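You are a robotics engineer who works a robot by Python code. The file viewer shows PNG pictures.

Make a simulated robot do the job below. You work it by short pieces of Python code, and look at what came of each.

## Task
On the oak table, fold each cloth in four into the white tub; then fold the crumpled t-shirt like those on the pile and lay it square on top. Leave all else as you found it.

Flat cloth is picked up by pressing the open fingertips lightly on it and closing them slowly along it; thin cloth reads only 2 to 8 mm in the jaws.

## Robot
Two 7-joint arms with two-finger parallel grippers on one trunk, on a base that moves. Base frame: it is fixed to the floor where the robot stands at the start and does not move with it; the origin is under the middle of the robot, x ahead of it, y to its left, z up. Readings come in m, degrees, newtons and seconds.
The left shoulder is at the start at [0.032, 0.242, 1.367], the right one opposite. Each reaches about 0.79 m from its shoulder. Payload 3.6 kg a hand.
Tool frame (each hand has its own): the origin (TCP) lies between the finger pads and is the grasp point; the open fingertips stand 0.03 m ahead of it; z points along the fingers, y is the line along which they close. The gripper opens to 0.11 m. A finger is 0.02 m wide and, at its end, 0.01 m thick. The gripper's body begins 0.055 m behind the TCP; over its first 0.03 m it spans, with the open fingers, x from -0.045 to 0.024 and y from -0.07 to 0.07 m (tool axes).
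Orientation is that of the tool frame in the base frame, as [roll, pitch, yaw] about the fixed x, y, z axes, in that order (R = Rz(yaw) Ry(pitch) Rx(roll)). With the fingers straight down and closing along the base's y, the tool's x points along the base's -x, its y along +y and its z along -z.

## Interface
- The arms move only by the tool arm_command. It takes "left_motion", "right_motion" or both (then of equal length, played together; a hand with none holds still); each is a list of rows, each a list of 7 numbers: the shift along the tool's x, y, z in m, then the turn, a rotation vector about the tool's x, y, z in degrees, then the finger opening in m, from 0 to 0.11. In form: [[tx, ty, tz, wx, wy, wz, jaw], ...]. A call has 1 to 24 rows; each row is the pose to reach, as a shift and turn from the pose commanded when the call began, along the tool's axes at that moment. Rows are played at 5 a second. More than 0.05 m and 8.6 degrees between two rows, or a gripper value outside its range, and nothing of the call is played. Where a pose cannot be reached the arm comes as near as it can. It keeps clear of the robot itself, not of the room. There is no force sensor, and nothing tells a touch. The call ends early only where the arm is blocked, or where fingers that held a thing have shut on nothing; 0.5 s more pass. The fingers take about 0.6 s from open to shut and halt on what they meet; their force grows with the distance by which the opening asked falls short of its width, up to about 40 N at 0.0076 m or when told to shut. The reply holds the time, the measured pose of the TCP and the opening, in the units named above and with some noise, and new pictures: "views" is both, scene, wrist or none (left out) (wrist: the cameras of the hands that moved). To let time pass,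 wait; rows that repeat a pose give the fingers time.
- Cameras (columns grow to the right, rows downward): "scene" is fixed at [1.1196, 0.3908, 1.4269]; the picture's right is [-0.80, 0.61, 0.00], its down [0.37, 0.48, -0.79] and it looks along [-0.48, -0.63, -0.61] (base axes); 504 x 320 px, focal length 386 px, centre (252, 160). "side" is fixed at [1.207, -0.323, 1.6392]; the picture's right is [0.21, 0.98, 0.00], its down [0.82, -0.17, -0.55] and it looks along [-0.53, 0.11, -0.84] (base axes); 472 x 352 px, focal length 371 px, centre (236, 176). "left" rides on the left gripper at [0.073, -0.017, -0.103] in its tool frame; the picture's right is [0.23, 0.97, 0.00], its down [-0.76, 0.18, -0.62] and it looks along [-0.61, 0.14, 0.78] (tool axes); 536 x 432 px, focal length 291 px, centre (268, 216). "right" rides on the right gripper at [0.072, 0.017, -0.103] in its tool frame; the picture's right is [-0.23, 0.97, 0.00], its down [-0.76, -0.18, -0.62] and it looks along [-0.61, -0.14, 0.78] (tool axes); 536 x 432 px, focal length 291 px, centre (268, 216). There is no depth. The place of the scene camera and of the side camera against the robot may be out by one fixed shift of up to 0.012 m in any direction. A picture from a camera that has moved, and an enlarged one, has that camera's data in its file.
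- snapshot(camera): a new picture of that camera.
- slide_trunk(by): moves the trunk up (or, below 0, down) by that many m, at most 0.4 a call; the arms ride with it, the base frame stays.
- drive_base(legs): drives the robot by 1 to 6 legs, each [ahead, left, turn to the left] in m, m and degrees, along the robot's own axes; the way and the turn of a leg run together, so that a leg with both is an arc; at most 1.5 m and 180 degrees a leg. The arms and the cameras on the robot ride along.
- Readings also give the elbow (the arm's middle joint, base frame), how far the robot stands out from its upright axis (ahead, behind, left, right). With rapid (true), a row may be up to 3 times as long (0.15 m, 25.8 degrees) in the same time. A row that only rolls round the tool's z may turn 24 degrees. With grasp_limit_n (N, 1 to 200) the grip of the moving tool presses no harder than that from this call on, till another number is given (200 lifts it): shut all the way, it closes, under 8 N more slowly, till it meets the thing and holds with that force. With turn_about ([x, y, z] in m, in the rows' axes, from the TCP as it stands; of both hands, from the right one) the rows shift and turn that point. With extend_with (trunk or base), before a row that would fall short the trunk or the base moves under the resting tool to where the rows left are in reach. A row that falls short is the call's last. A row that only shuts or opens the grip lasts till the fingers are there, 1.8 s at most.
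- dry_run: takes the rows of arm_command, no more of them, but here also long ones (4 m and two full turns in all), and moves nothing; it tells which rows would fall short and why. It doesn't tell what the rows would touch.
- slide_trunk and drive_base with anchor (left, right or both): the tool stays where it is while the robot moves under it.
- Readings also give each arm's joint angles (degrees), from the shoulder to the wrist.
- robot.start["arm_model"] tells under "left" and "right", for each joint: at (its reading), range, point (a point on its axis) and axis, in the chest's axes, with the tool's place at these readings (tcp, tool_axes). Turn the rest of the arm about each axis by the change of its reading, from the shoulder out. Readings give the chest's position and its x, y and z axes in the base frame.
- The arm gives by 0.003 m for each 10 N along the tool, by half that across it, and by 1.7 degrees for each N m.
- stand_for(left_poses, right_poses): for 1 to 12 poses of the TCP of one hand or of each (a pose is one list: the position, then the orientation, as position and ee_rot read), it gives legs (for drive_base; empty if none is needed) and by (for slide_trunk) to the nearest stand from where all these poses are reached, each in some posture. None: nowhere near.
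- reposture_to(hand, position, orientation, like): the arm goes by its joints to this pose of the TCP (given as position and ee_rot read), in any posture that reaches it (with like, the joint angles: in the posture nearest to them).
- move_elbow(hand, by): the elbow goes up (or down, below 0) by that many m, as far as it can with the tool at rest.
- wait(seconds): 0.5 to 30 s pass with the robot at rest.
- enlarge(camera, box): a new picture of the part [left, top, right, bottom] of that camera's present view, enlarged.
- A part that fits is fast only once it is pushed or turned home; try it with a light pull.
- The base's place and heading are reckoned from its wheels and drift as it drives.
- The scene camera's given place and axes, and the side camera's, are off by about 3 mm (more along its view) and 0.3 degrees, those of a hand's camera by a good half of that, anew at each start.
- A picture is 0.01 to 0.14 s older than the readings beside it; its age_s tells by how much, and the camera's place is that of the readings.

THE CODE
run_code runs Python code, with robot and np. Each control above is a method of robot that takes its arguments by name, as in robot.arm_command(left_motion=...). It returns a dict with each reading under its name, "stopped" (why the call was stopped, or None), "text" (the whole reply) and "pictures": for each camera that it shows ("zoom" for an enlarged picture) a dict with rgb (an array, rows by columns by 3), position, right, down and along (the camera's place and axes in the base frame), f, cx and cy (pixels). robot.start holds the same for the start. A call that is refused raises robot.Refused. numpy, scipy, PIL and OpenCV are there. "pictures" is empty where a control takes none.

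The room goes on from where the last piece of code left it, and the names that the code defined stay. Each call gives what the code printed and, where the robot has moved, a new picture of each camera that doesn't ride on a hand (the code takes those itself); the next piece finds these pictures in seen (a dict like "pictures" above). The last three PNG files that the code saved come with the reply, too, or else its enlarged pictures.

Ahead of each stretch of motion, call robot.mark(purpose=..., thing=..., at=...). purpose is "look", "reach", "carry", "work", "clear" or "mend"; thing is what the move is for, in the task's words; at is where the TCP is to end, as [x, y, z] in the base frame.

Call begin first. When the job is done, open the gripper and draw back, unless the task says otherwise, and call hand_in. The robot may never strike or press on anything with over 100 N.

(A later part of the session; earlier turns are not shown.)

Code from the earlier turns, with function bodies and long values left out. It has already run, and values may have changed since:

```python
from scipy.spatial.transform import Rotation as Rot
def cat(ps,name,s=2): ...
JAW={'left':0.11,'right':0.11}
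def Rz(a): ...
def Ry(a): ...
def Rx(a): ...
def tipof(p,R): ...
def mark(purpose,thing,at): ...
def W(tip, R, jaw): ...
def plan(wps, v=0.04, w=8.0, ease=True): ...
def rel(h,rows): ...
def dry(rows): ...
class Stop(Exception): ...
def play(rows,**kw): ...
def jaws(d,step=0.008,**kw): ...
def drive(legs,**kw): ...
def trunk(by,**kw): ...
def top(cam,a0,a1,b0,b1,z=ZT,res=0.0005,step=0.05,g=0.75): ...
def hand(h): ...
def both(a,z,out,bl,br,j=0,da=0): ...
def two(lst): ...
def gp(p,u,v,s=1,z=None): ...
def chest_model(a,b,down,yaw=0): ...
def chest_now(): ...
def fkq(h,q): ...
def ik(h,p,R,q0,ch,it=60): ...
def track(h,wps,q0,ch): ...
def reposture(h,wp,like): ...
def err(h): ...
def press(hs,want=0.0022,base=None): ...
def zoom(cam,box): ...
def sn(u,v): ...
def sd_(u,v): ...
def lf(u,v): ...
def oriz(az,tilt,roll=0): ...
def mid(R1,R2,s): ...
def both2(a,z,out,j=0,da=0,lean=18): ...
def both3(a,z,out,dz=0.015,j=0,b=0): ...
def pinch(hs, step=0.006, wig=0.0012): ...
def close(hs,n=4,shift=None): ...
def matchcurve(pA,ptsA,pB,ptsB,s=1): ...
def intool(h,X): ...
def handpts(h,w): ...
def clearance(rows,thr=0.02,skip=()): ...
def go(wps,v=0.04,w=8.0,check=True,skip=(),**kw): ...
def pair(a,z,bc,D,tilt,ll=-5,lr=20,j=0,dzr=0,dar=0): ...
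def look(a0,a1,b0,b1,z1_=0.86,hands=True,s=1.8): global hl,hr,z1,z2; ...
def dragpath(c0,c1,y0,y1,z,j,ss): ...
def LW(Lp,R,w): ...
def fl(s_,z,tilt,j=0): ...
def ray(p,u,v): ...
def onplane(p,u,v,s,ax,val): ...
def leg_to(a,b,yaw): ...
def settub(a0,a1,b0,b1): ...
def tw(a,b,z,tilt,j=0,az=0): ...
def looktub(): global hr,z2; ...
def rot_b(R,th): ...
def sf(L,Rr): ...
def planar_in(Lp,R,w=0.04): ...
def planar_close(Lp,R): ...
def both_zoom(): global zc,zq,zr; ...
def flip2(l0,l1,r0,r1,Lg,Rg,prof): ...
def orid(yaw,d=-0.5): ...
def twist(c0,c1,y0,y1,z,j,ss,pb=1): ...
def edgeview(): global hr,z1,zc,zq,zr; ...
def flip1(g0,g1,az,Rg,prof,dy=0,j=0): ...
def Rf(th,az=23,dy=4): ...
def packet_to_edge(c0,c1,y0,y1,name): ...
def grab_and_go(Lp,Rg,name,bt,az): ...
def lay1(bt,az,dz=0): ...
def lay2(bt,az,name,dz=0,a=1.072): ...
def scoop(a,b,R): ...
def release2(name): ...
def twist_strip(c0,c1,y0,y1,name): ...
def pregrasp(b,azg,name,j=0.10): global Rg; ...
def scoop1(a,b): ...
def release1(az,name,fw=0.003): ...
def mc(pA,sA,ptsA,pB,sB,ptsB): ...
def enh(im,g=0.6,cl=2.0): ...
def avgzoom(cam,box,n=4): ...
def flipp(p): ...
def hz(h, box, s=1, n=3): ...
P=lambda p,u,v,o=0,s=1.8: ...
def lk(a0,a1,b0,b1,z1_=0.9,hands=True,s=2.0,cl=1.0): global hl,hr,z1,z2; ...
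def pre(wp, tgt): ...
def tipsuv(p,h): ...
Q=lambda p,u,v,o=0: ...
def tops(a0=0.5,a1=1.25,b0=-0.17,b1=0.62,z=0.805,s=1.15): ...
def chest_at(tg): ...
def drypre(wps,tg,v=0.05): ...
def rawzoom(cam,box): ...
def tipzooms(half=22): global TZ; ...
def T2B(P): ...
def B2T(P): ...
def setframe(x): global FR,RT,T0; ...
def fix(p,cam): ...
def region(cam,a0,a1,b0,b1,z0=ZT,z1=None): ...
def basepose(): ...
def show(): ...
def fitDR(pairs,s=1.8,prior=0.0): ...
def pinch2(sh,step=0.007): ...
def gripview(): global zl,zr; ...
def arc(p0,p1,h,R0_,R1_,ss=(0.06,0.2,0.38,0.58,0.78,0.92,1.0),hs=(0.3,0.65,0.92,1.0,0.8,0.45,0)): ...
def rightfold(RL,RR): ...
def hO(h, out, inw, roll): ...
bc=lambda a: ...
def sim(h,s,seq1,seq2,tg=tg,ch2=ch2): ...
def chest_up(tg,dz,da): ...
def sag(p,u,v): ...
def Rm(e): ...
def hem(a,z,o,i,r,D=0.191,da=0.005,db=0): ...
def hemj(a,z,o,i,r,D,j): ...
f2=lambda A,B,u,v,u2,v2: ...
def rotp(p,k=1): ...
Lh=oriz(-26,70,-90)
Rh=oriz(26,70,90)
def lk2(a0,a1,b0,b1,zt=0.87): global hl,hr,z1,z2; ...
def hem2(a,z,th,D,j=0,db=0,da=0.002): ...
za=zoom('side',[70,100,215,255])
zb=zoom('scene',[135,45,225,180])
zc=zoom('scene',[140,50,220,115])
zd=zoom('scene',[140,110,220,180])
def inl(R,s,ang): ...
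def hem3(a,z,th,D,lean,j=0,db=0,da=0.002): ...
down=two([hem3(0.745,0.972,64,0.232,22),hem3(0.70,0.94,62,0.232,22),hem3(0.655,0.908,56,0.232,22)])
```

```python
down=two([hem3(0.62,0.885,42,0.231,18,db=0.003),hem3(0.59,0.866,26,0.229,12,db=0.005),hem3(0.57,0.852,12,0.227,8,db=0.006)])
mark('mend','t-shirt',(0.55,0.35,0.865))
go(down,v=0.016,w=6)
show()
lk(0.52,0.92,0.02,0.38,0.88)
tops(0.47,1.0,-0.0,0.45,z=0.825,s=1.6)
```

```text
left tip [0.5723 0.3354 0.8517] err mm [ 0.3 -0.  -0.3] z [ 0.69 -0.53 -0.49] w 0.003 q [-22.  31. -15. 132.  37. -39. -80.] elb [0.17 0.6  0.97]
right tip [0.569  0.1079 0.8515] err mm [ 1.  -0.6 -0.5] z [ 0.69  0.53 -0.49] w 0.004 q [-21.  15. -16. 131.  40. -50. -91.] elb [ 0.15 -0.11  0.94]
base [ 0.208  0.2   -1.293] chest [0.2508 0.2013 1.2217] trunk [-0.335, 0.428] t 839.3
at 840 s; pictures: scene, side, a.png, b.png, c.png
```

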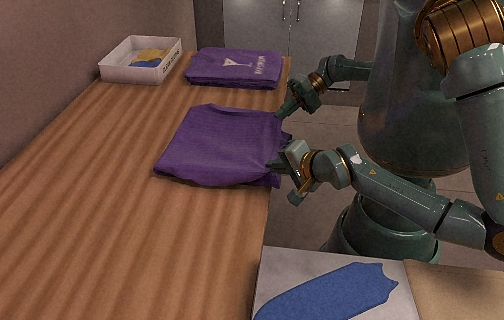

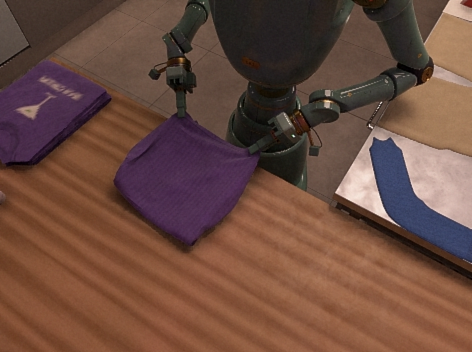

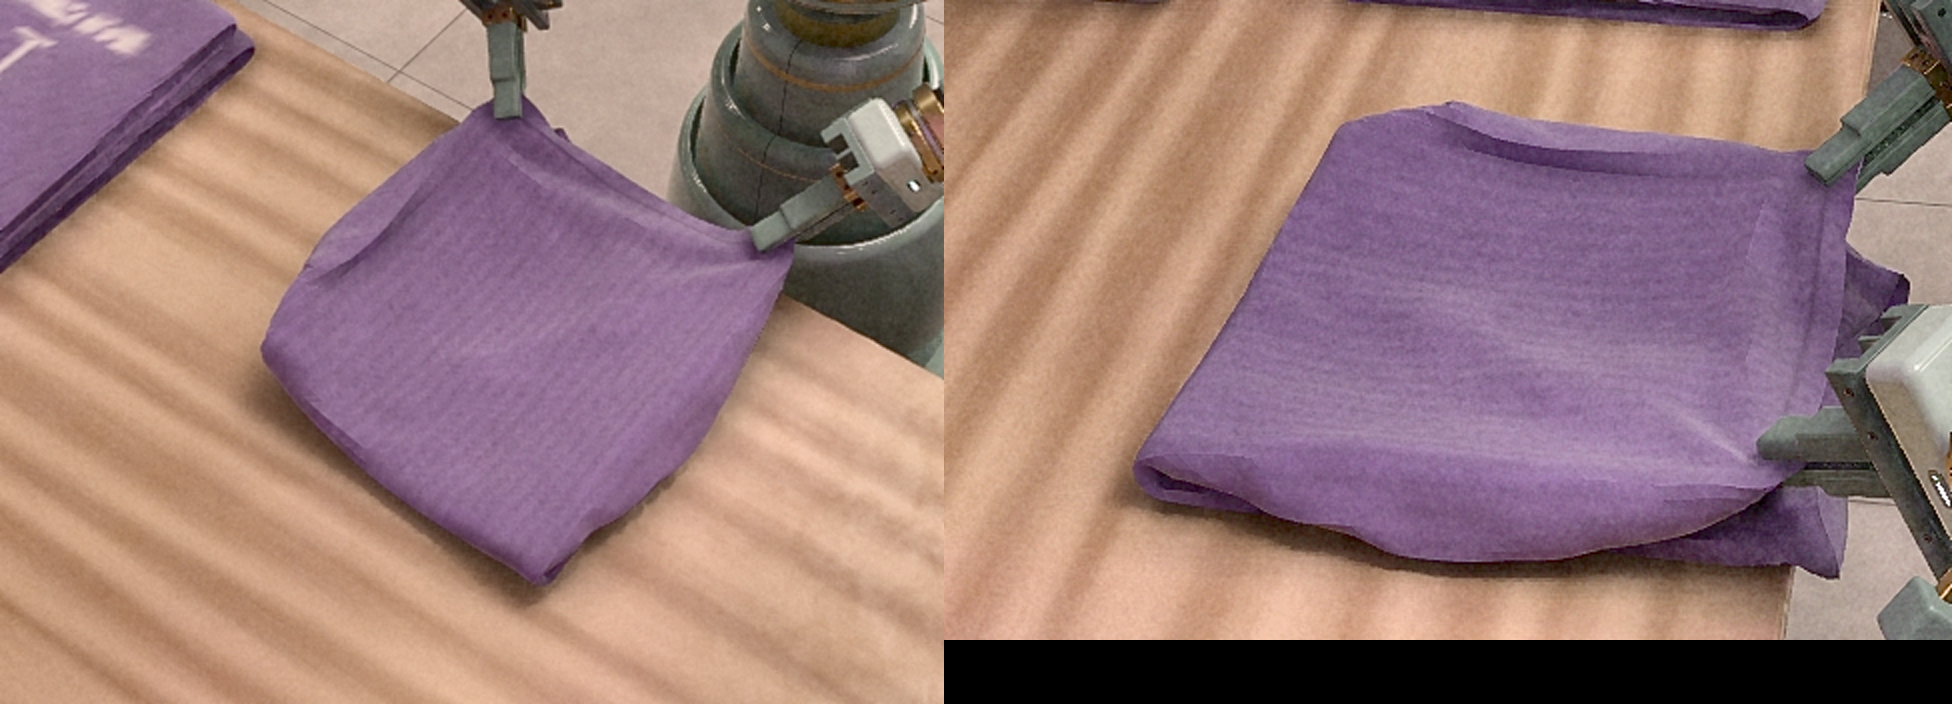

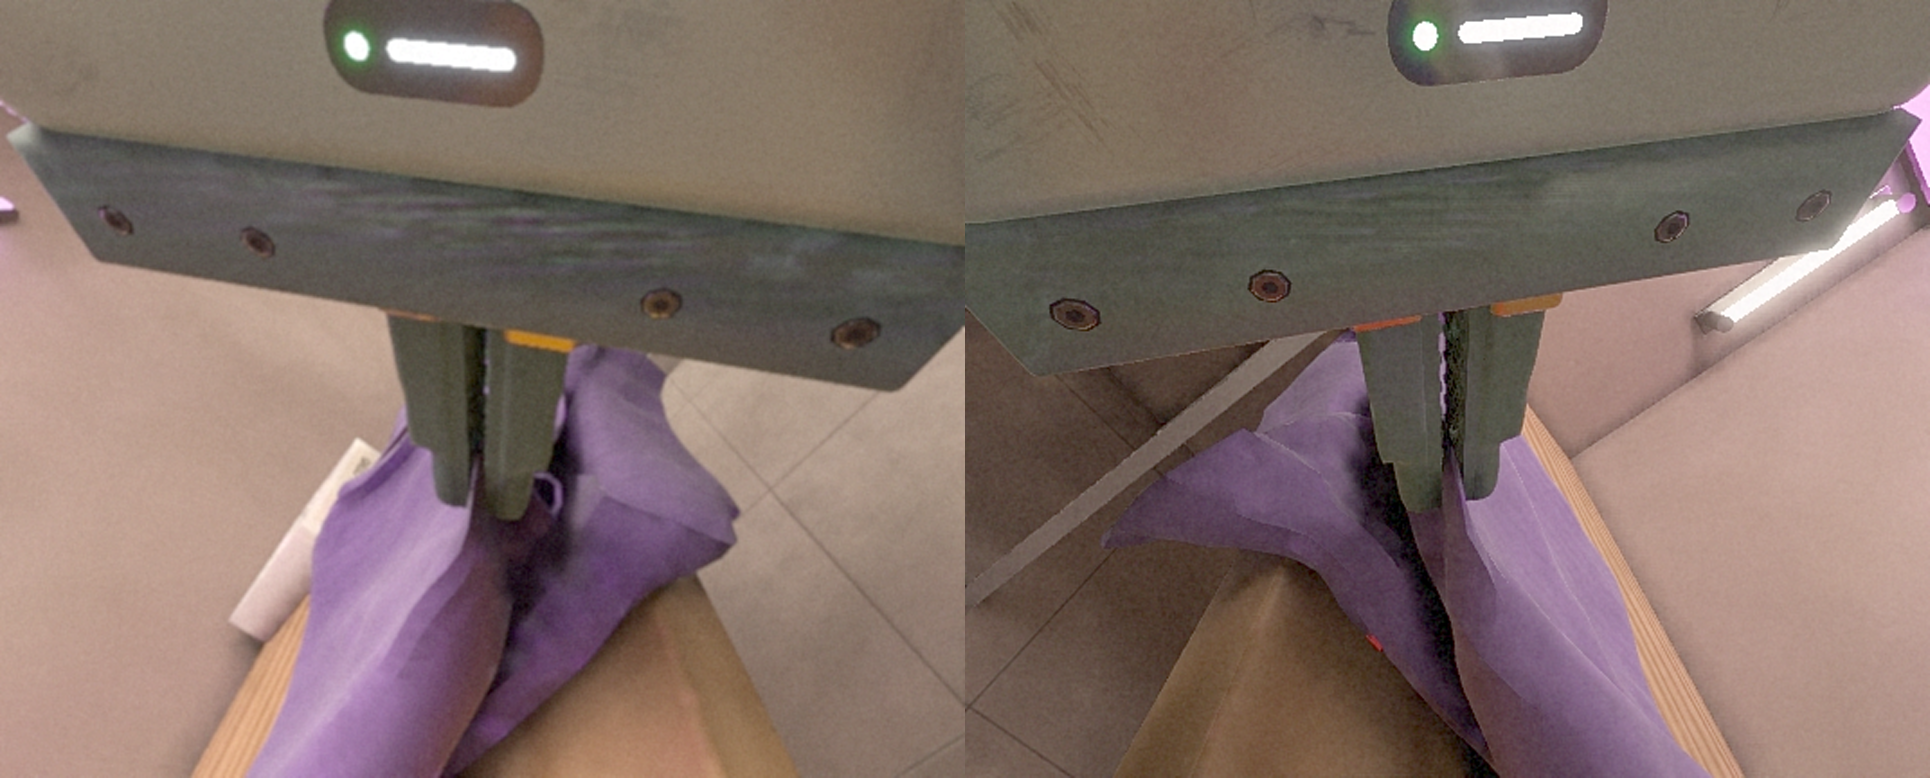

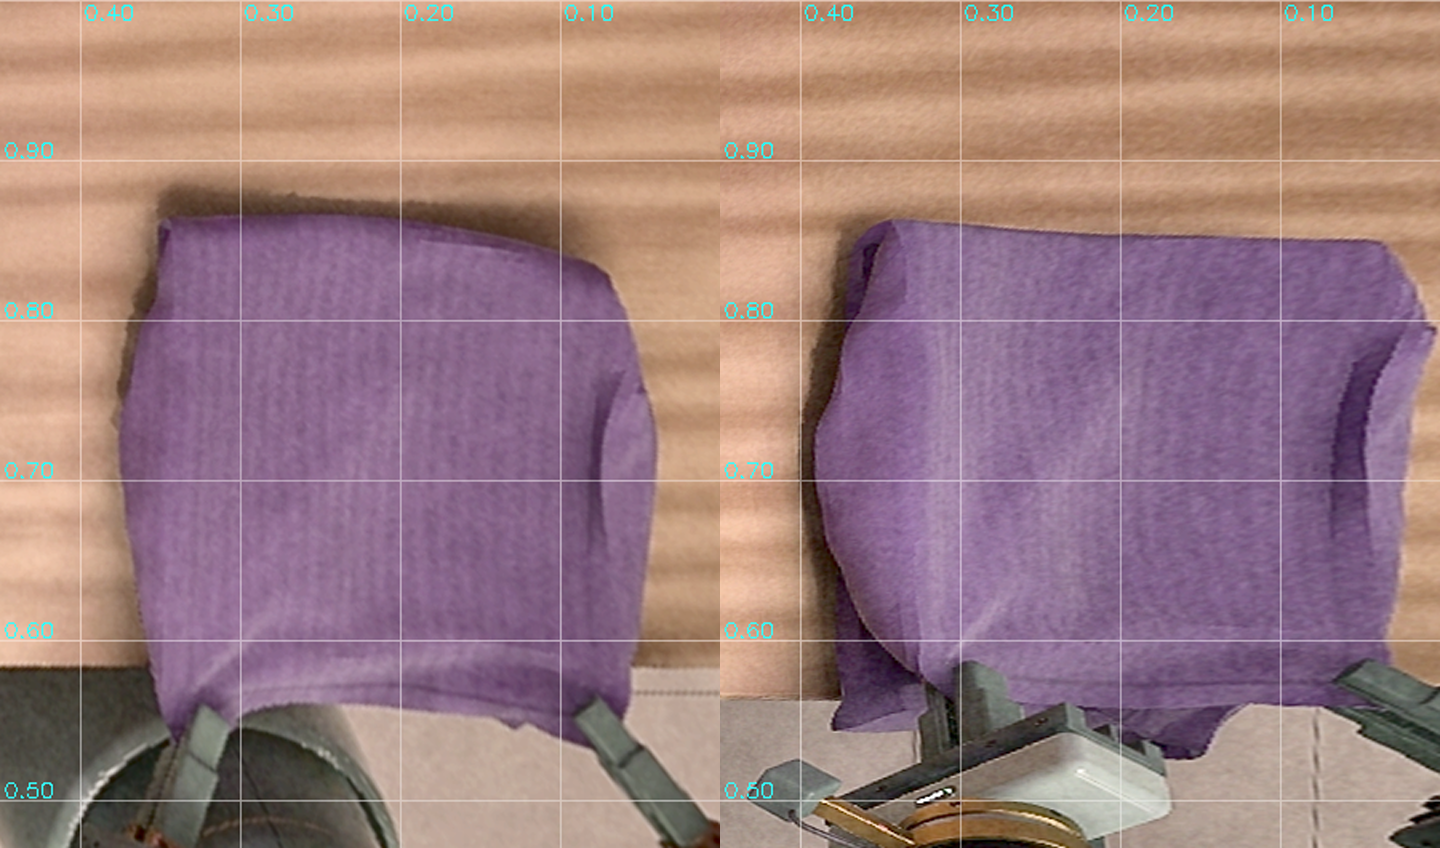

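```python
up=two([hem3(0.60,0.89,24,0.229,12,db=0.004),hem3(0.68,0.965,44,0.231,18,db=0.002),hem3(0.785,1.055,50,0.231,18,db=0.002)])
tg=(0.338,0.193,-1.3)
far=two([hem3(0.93,1.04,44,0.231,16),hem3(0.995,0.975,34,0.231,14),hem3(1.055,0.915,24,0.23,12,db=-0.003),hem3(1.085,0.875,16,0.229,10,db=-0.005)])
print(dry(plan(up,0.05,8.5)))
print(drypre(far,tg))
print(clearance(plan(far,0.05,8.5),thr=0.06))
```

```text
every row is in reach
every row is in reach
{('left', 'steel'): (0.057, 0), ('left', 'table'): (0.058, 14), ('right', 'table'): (0.058, 14), ('right', 'tubN'): (0.055, 14), ('right', 'tubL'): (0.052, 14)}
at 840 s; pictures: scene, side
```

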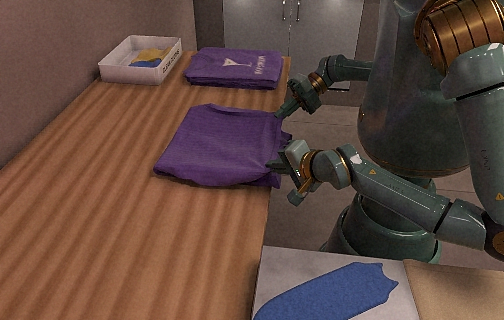

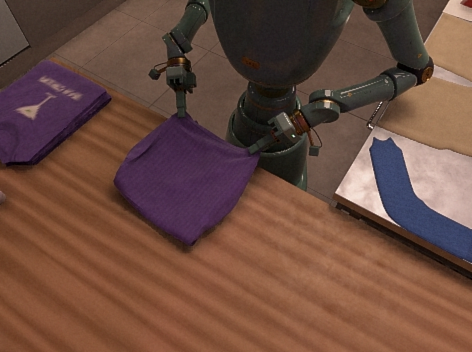

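```python
mark('mend','t-shirt',(1.065,0.33,0.893))
go(up,v=0.035,w=8)
drive([leg_to(*tg)]);JAW['left']=0;JAW['right']=0
show()
go(far,v=0.025,w=6)
show()
lk(0.75,1.15,0.02,0.38,0.9)
tops(0.5,1.2,-0.0,0.45,z=0.812,s=1.4)
```

```text
left tip [0.918  0.3208 1.0537] err mm [0. 0. 0.] z [ 0.18 -0.67 -0.72] w 0.003 q [  62.   32.  -34.   88.  115. -103.  -36.] elb [0.65 0.58 1.08]
right tip [0.9161 0.0903 1.0535] err mm [0. 0. 0.] z [ 0.18  0.67 -0.72] w 0.004 q [  60.   20.  -25.   86.  110. -115.  -32.] elb [ 0.65 -0.15  1.06]
base [ 0.34   0.194 -1.293] chest [0.3821 0.1941 1.2211] trunk [-0.334, 0.429] t 845.2
left tip [1.0864 0.3093 0.876 ] err mm [-0.5 -0.6  1. ] z [ 0.63 -0.57 -0.53] w 0.0026 q [  58.    8.  -24.   37.   81.  -48. -118.] elb [0.66 0.46 1.04]
right tip [1.083  0.0811 0.8752] err mm [0.1 0.  0.3] z [ 0.63  0.56 -0.54] w 0.004 q [  59.    3.  -15.   33.   74.  -51. -122.] elb [ 0.66 -0.06  1.05]
base [ 0.34   0.194 -1.293] chest [0.3817 0.1941 1.2211] trunk [-0.334, 0.429] t 848.4
at 849 s; pictures: scene, side, a.png, b.png, c.png
```

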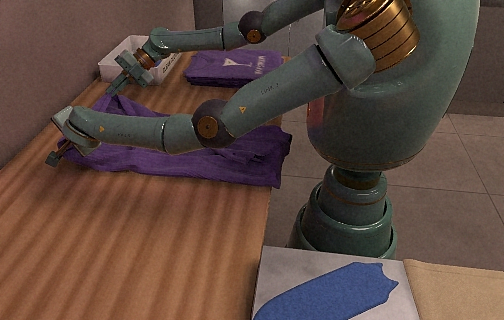

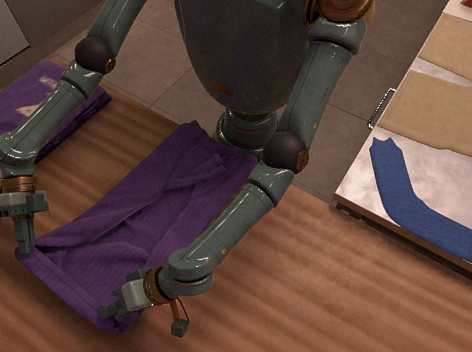

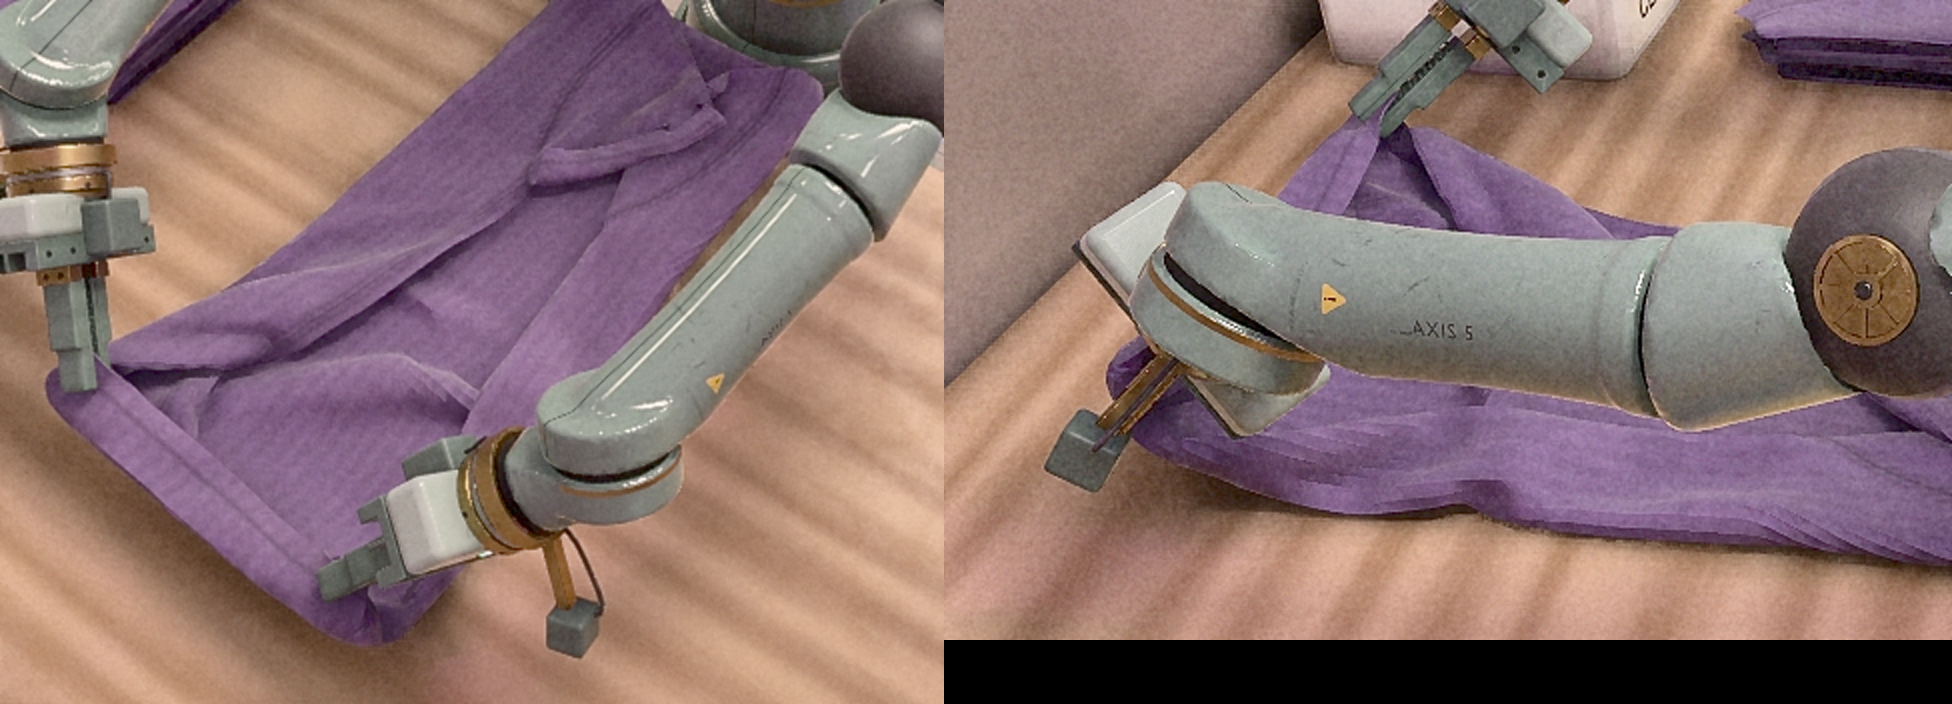

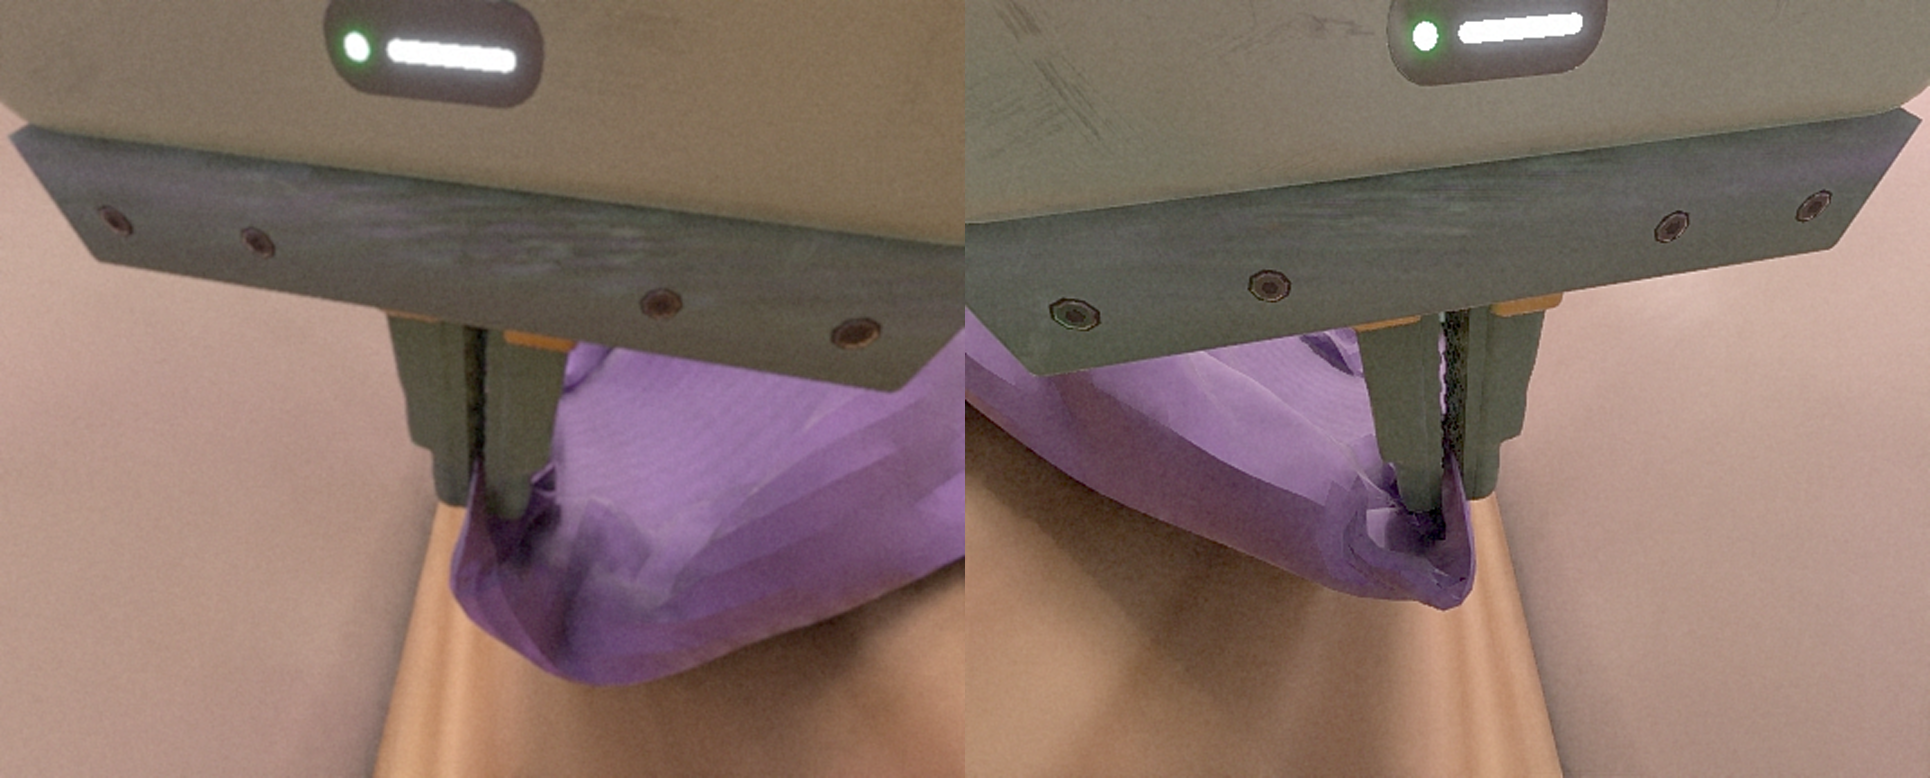

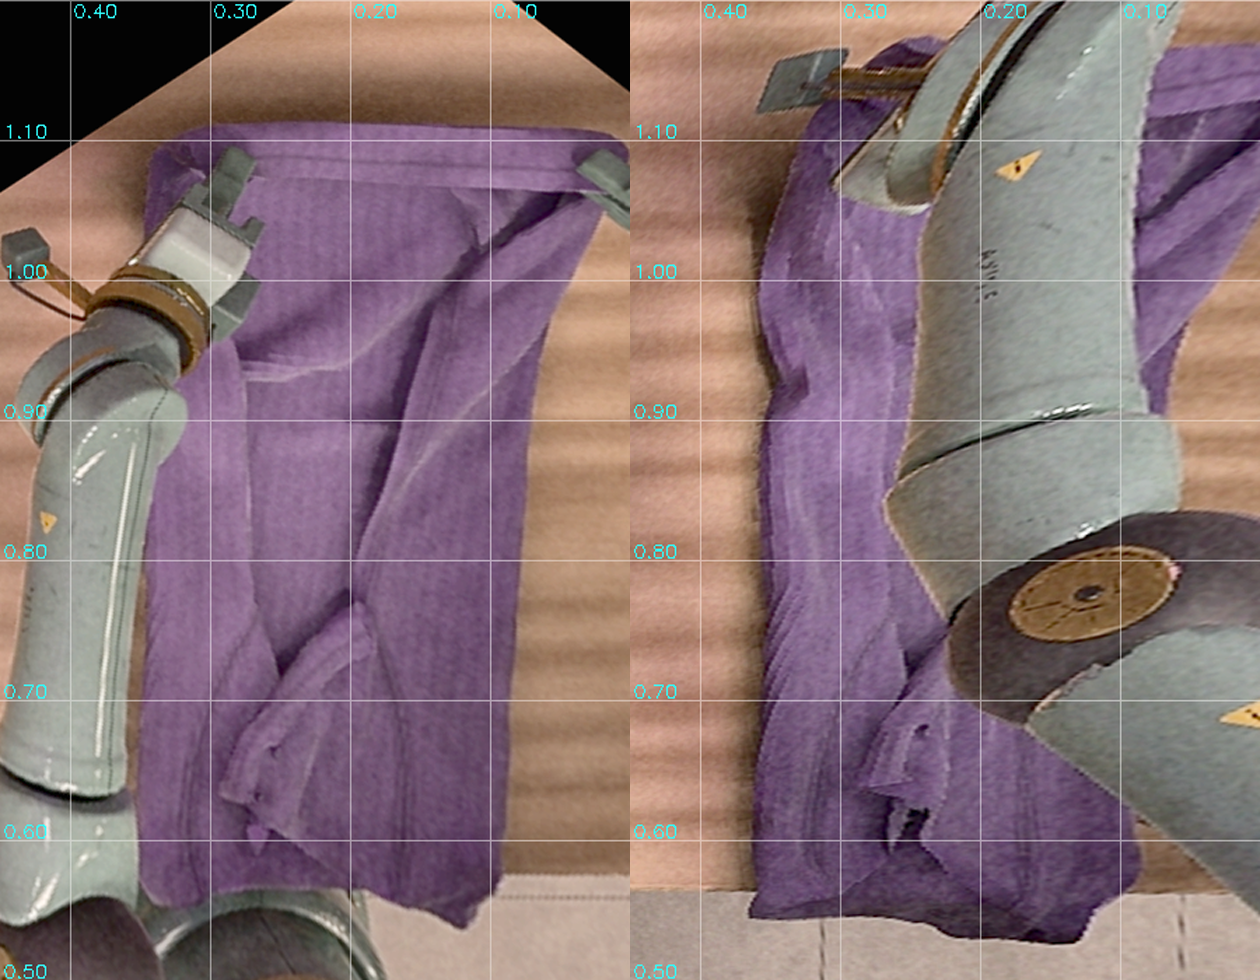

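```python
low=two([hem3(1.06,0.862,16,0.229,10,db=-0.004),hem3(1.02,0.852,16,0.229,10,db=-0.002),hem3(0.93,0.85,16,0.229,10,db=0.0)])
print(clearance(plan(low,0.05,8.5),thr=0.06))
mark('mend','t-shirt',(0.91,0.335,0.866))
go(low,v=0.02,w=6)
show()
lk(0.75,1.12,0.02,0.38,0.88)
tops(0.5,1.2,-0.0,0.45,z=0.825,s=1.4)
```

```text
{('left', 'table'): (0.033, 3), ('right', 'table'): (0.033, 3), ('right', 'tubN'): (0.053, 0), ('right', 'tubL'): (0.052, 0)}
left tip [0.9318 0.3194 0.8499] err mm [-0.2 -0.3 -0.1] z [ 0.63 -0.56 -0.53] w 0.0026 q [ 25.  23. -24.  91.  64. -52. -88.] elb [0.52 0.55 0.95]
right tip [0.9276 0.0902 0.85  ] err mm [-0.4 -0.5 -0.1] z [ 0.63  0.56 -0.53] w 0.004 q [ 23.  11. -16.  90.  60. -60. -93.] elb [ 0.51 -0.1   0.93]
base [ 0.34   0.194 -1.293] chest [0.382  0.194  1.2207] trunk [-0.334, 0.429] t 851.6
at 852 s; pictures: scene, side, a.png, b.png, c.png
```

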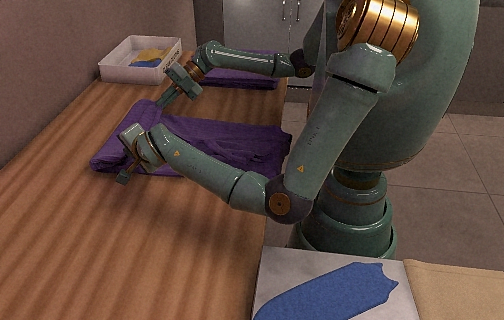

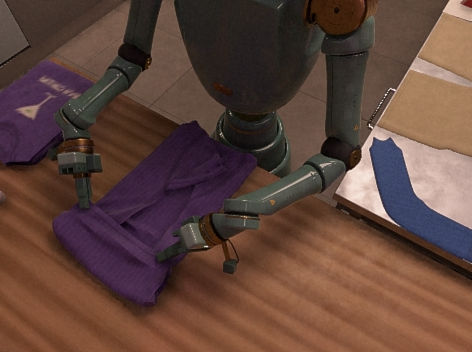

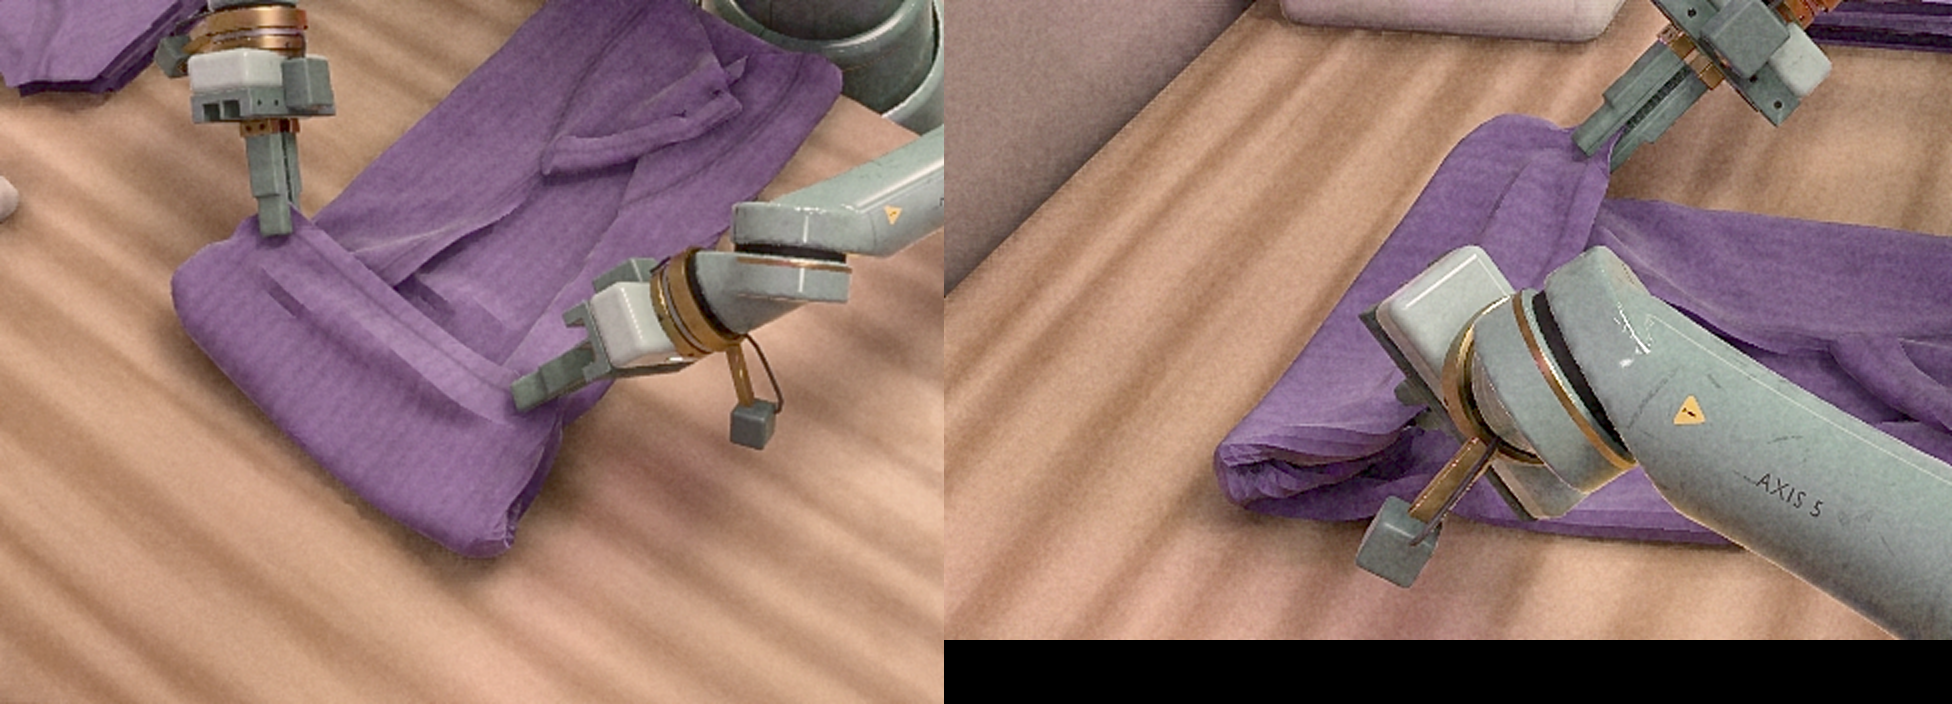

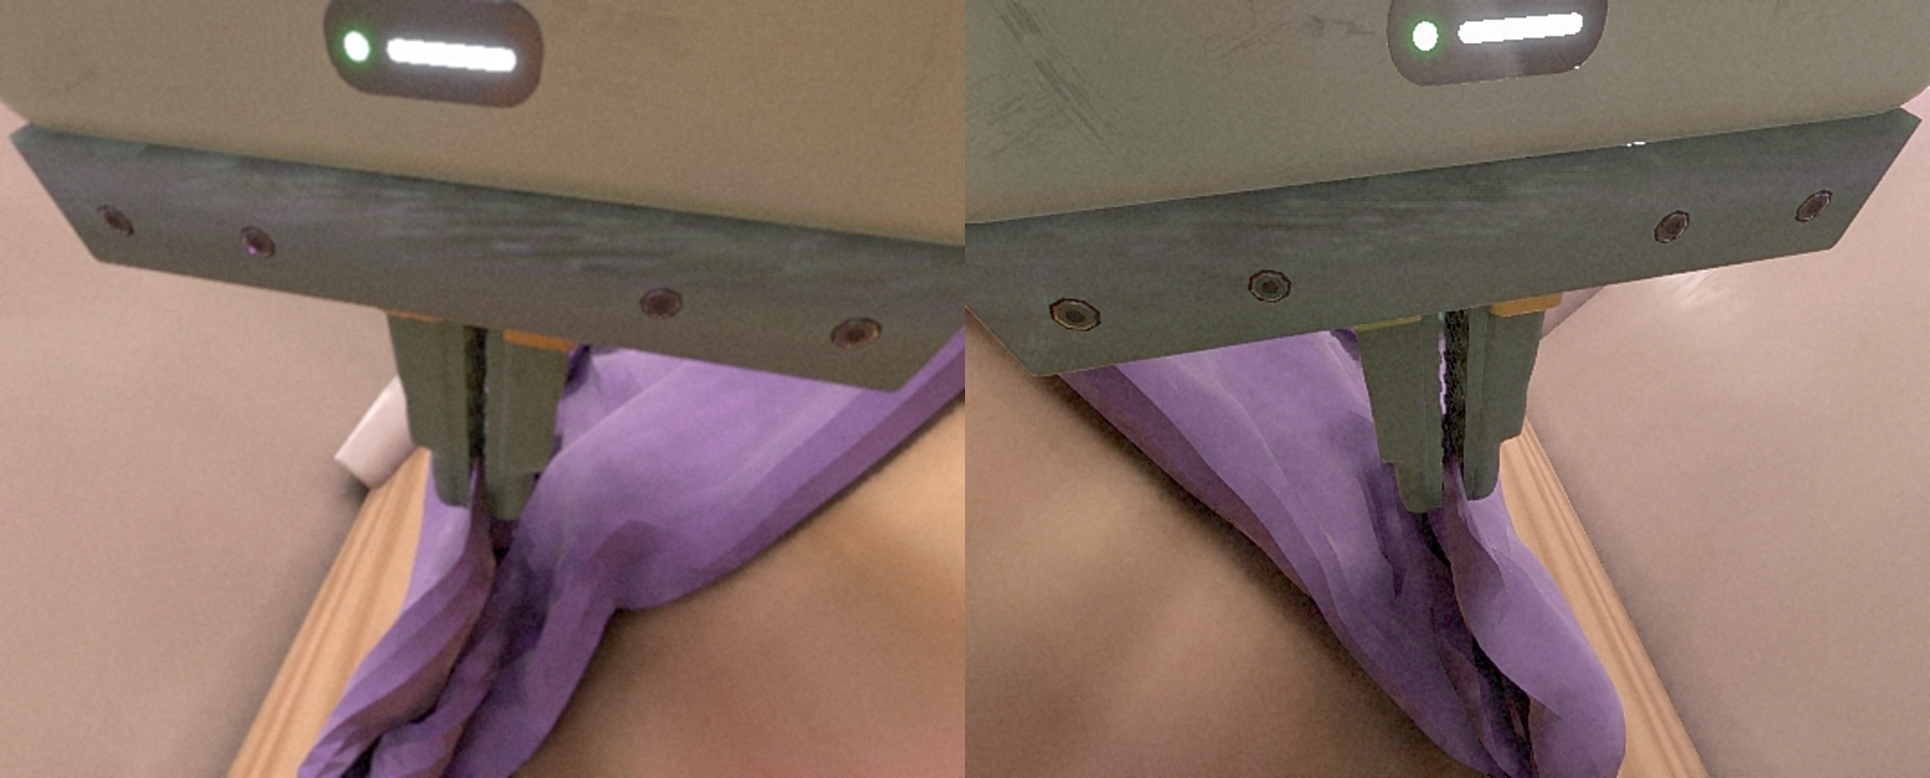

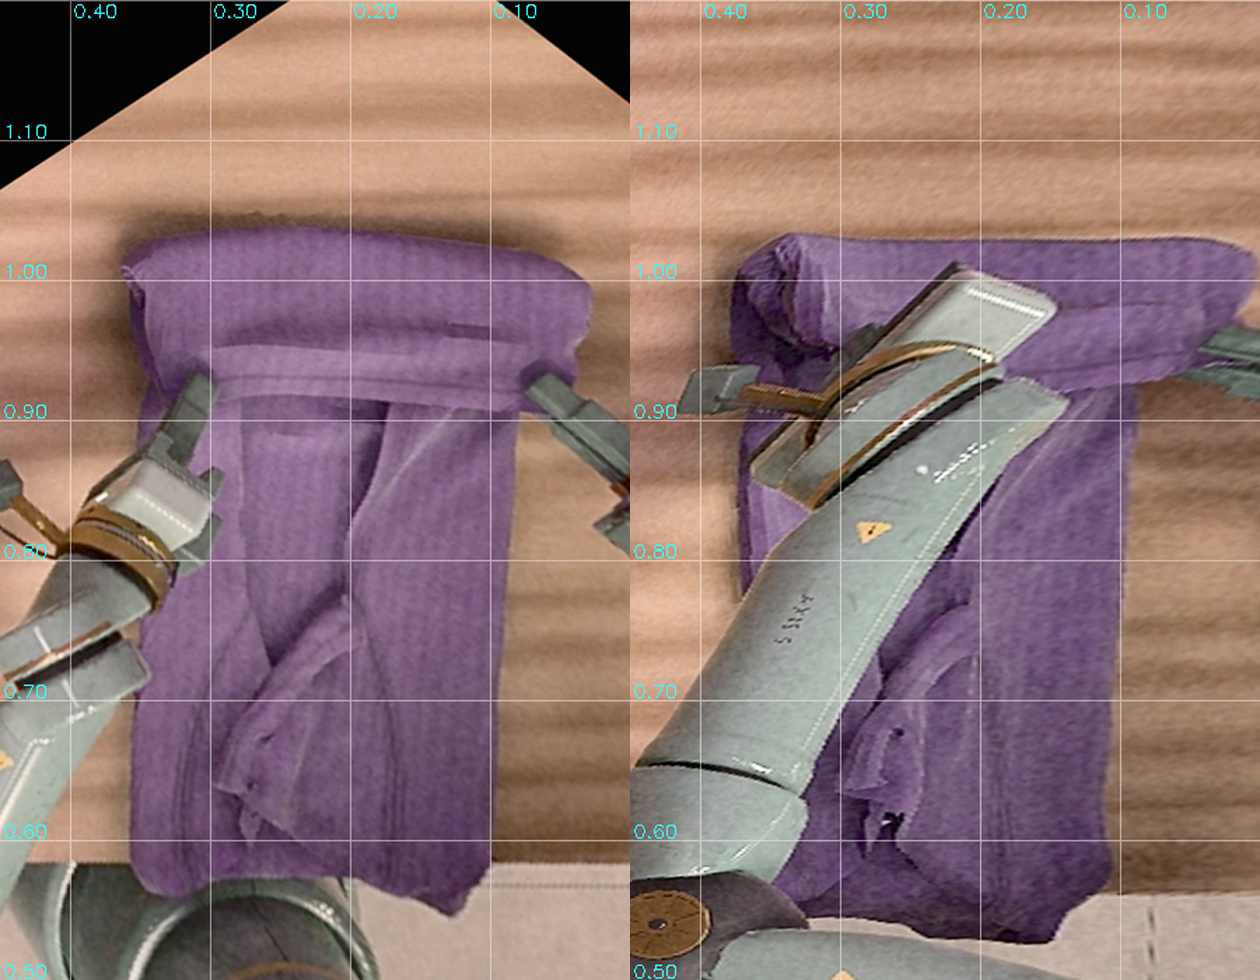

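```python
z1=region('side',0.88,1.05,0.03,0.38,0.8,0.87);z2=region('scene',0.9,1.05,0.28,0.38,0.8,0.86)
cat([enh(z1['rgb'],0.5,2.5),enh(z2['rgb'],0.5,2.5)],'a.png',2)
za=hz('left',[250,420,730,778],1.8);zb=hz('right',[330,420,810,778],1.8)
cat([enh(za['rgb'],0.55,2.5),enh(zb['rgb'],0.5,2.5)],'b.png',1.8)
```

```text
at 852 s; pictures: a.png, b.png
```

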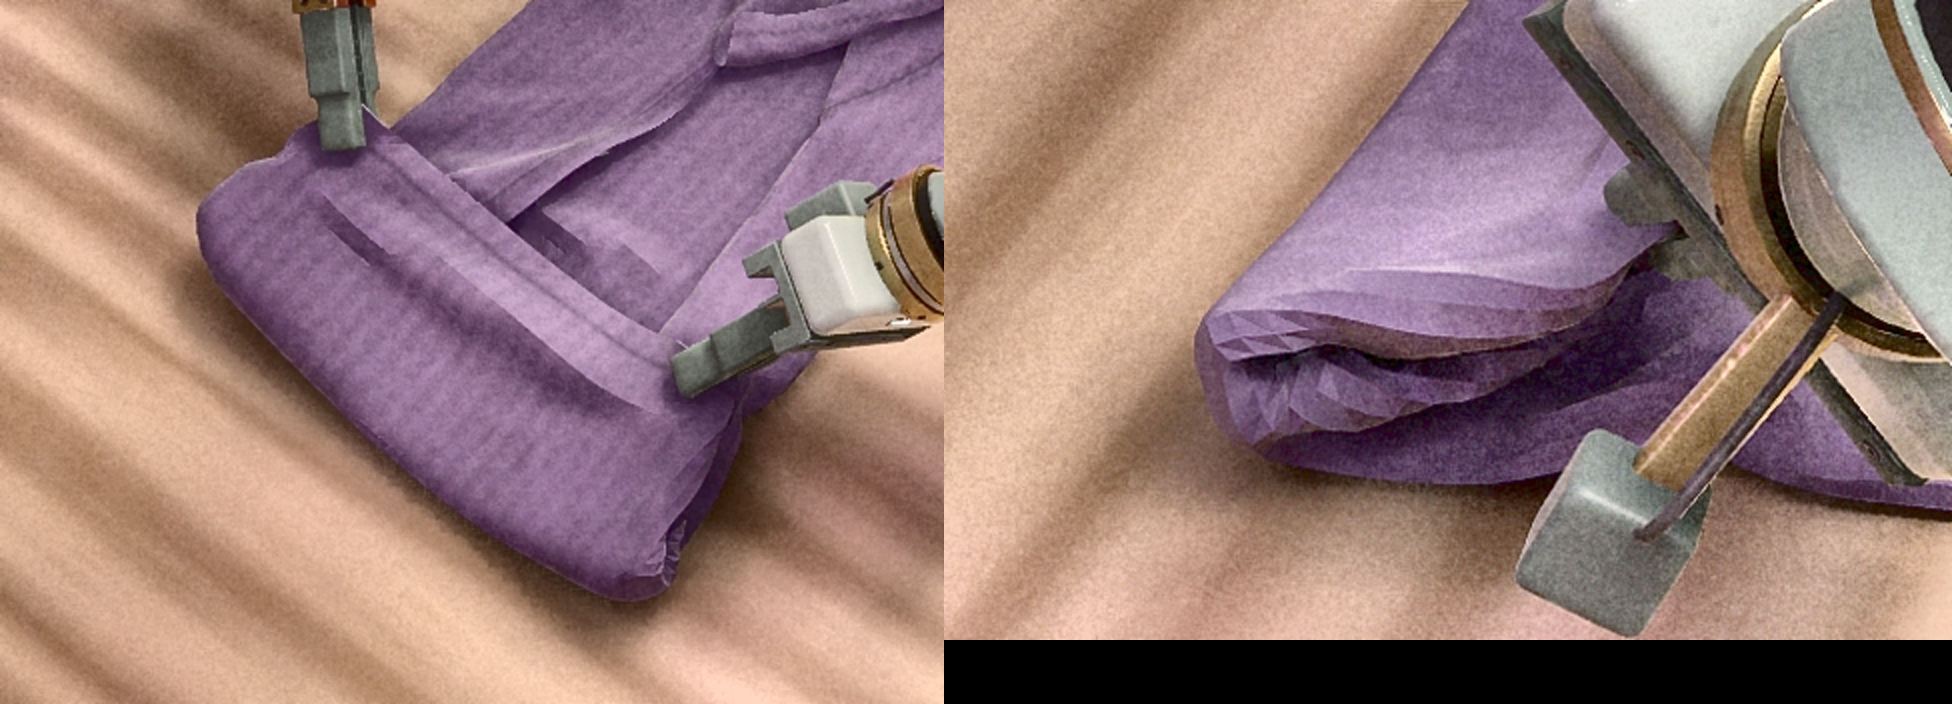

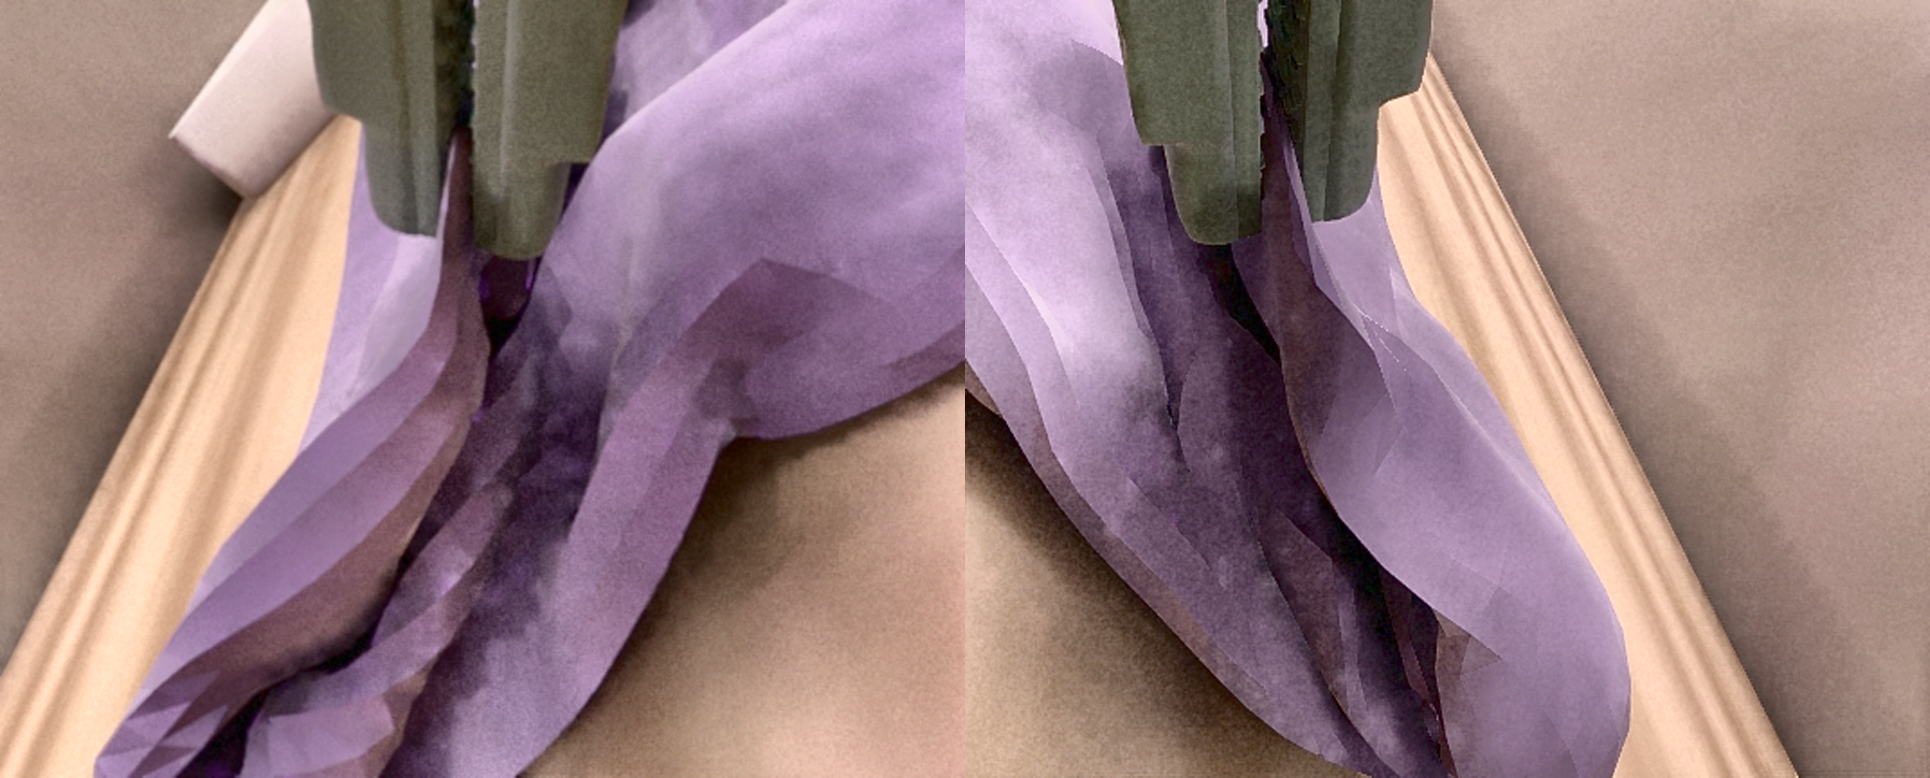

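```python
up=two([hem3(0.955,0.89,24,0.229,12),hem3(0.965,0.96,38,0.23,14),hem3(0.91,1.04,48,0.231,16),hem3(0.82,1.085,52,0.231,16)])
print(dry(plan(up,0.05,8.5)))
mark('mend','t-shirt',(0.81,0.345,1.11))
go(up,v=0.03,w=7)
trunk(-0.085);JAW['left']=0;JAW['right']=0
show()
lk(0.6,1.0,0.02,0.38,1.0)
fw=two([hem3(0.84,0.975,62,0.231,16),hem3(0.89,0.925,70,0.231,14),hem3(0.94,0.875,74,0.23,12),hem3(0.972,0.832,76,0.229,10)])
print(dry(plan(fw,0.05,8.5)),clearance(plan(fw,0.05,8.5),thr=0.05))
```

```text
every row is in reach
left tip [0.8214 0.3237 1.0021] err mm [0. 0. 0.] z [ 0.16 -0.64 -0.75] w 0.0026 q [ 72.  55. -47. 119. 122. -88. -22.] elb [0.62 0.67 1.05]
right tip [0.8167 0.0929 1.0009] err mm [0. 0. 0.] z [ 0.16  0.64 -0.75] w 0.004 q [ 74.  47. -50. 118. 118. -89. -17.] elb [ 0.63 -0.27  1.05]
base [ 0.34   0.194 -1.293] chest [0.409  0.1935 1.1363] trunk [-0.249, 0.514] t 857.1
every row is in reach {}
at 858 s; pictures: scene, side, a.png, b.png
```

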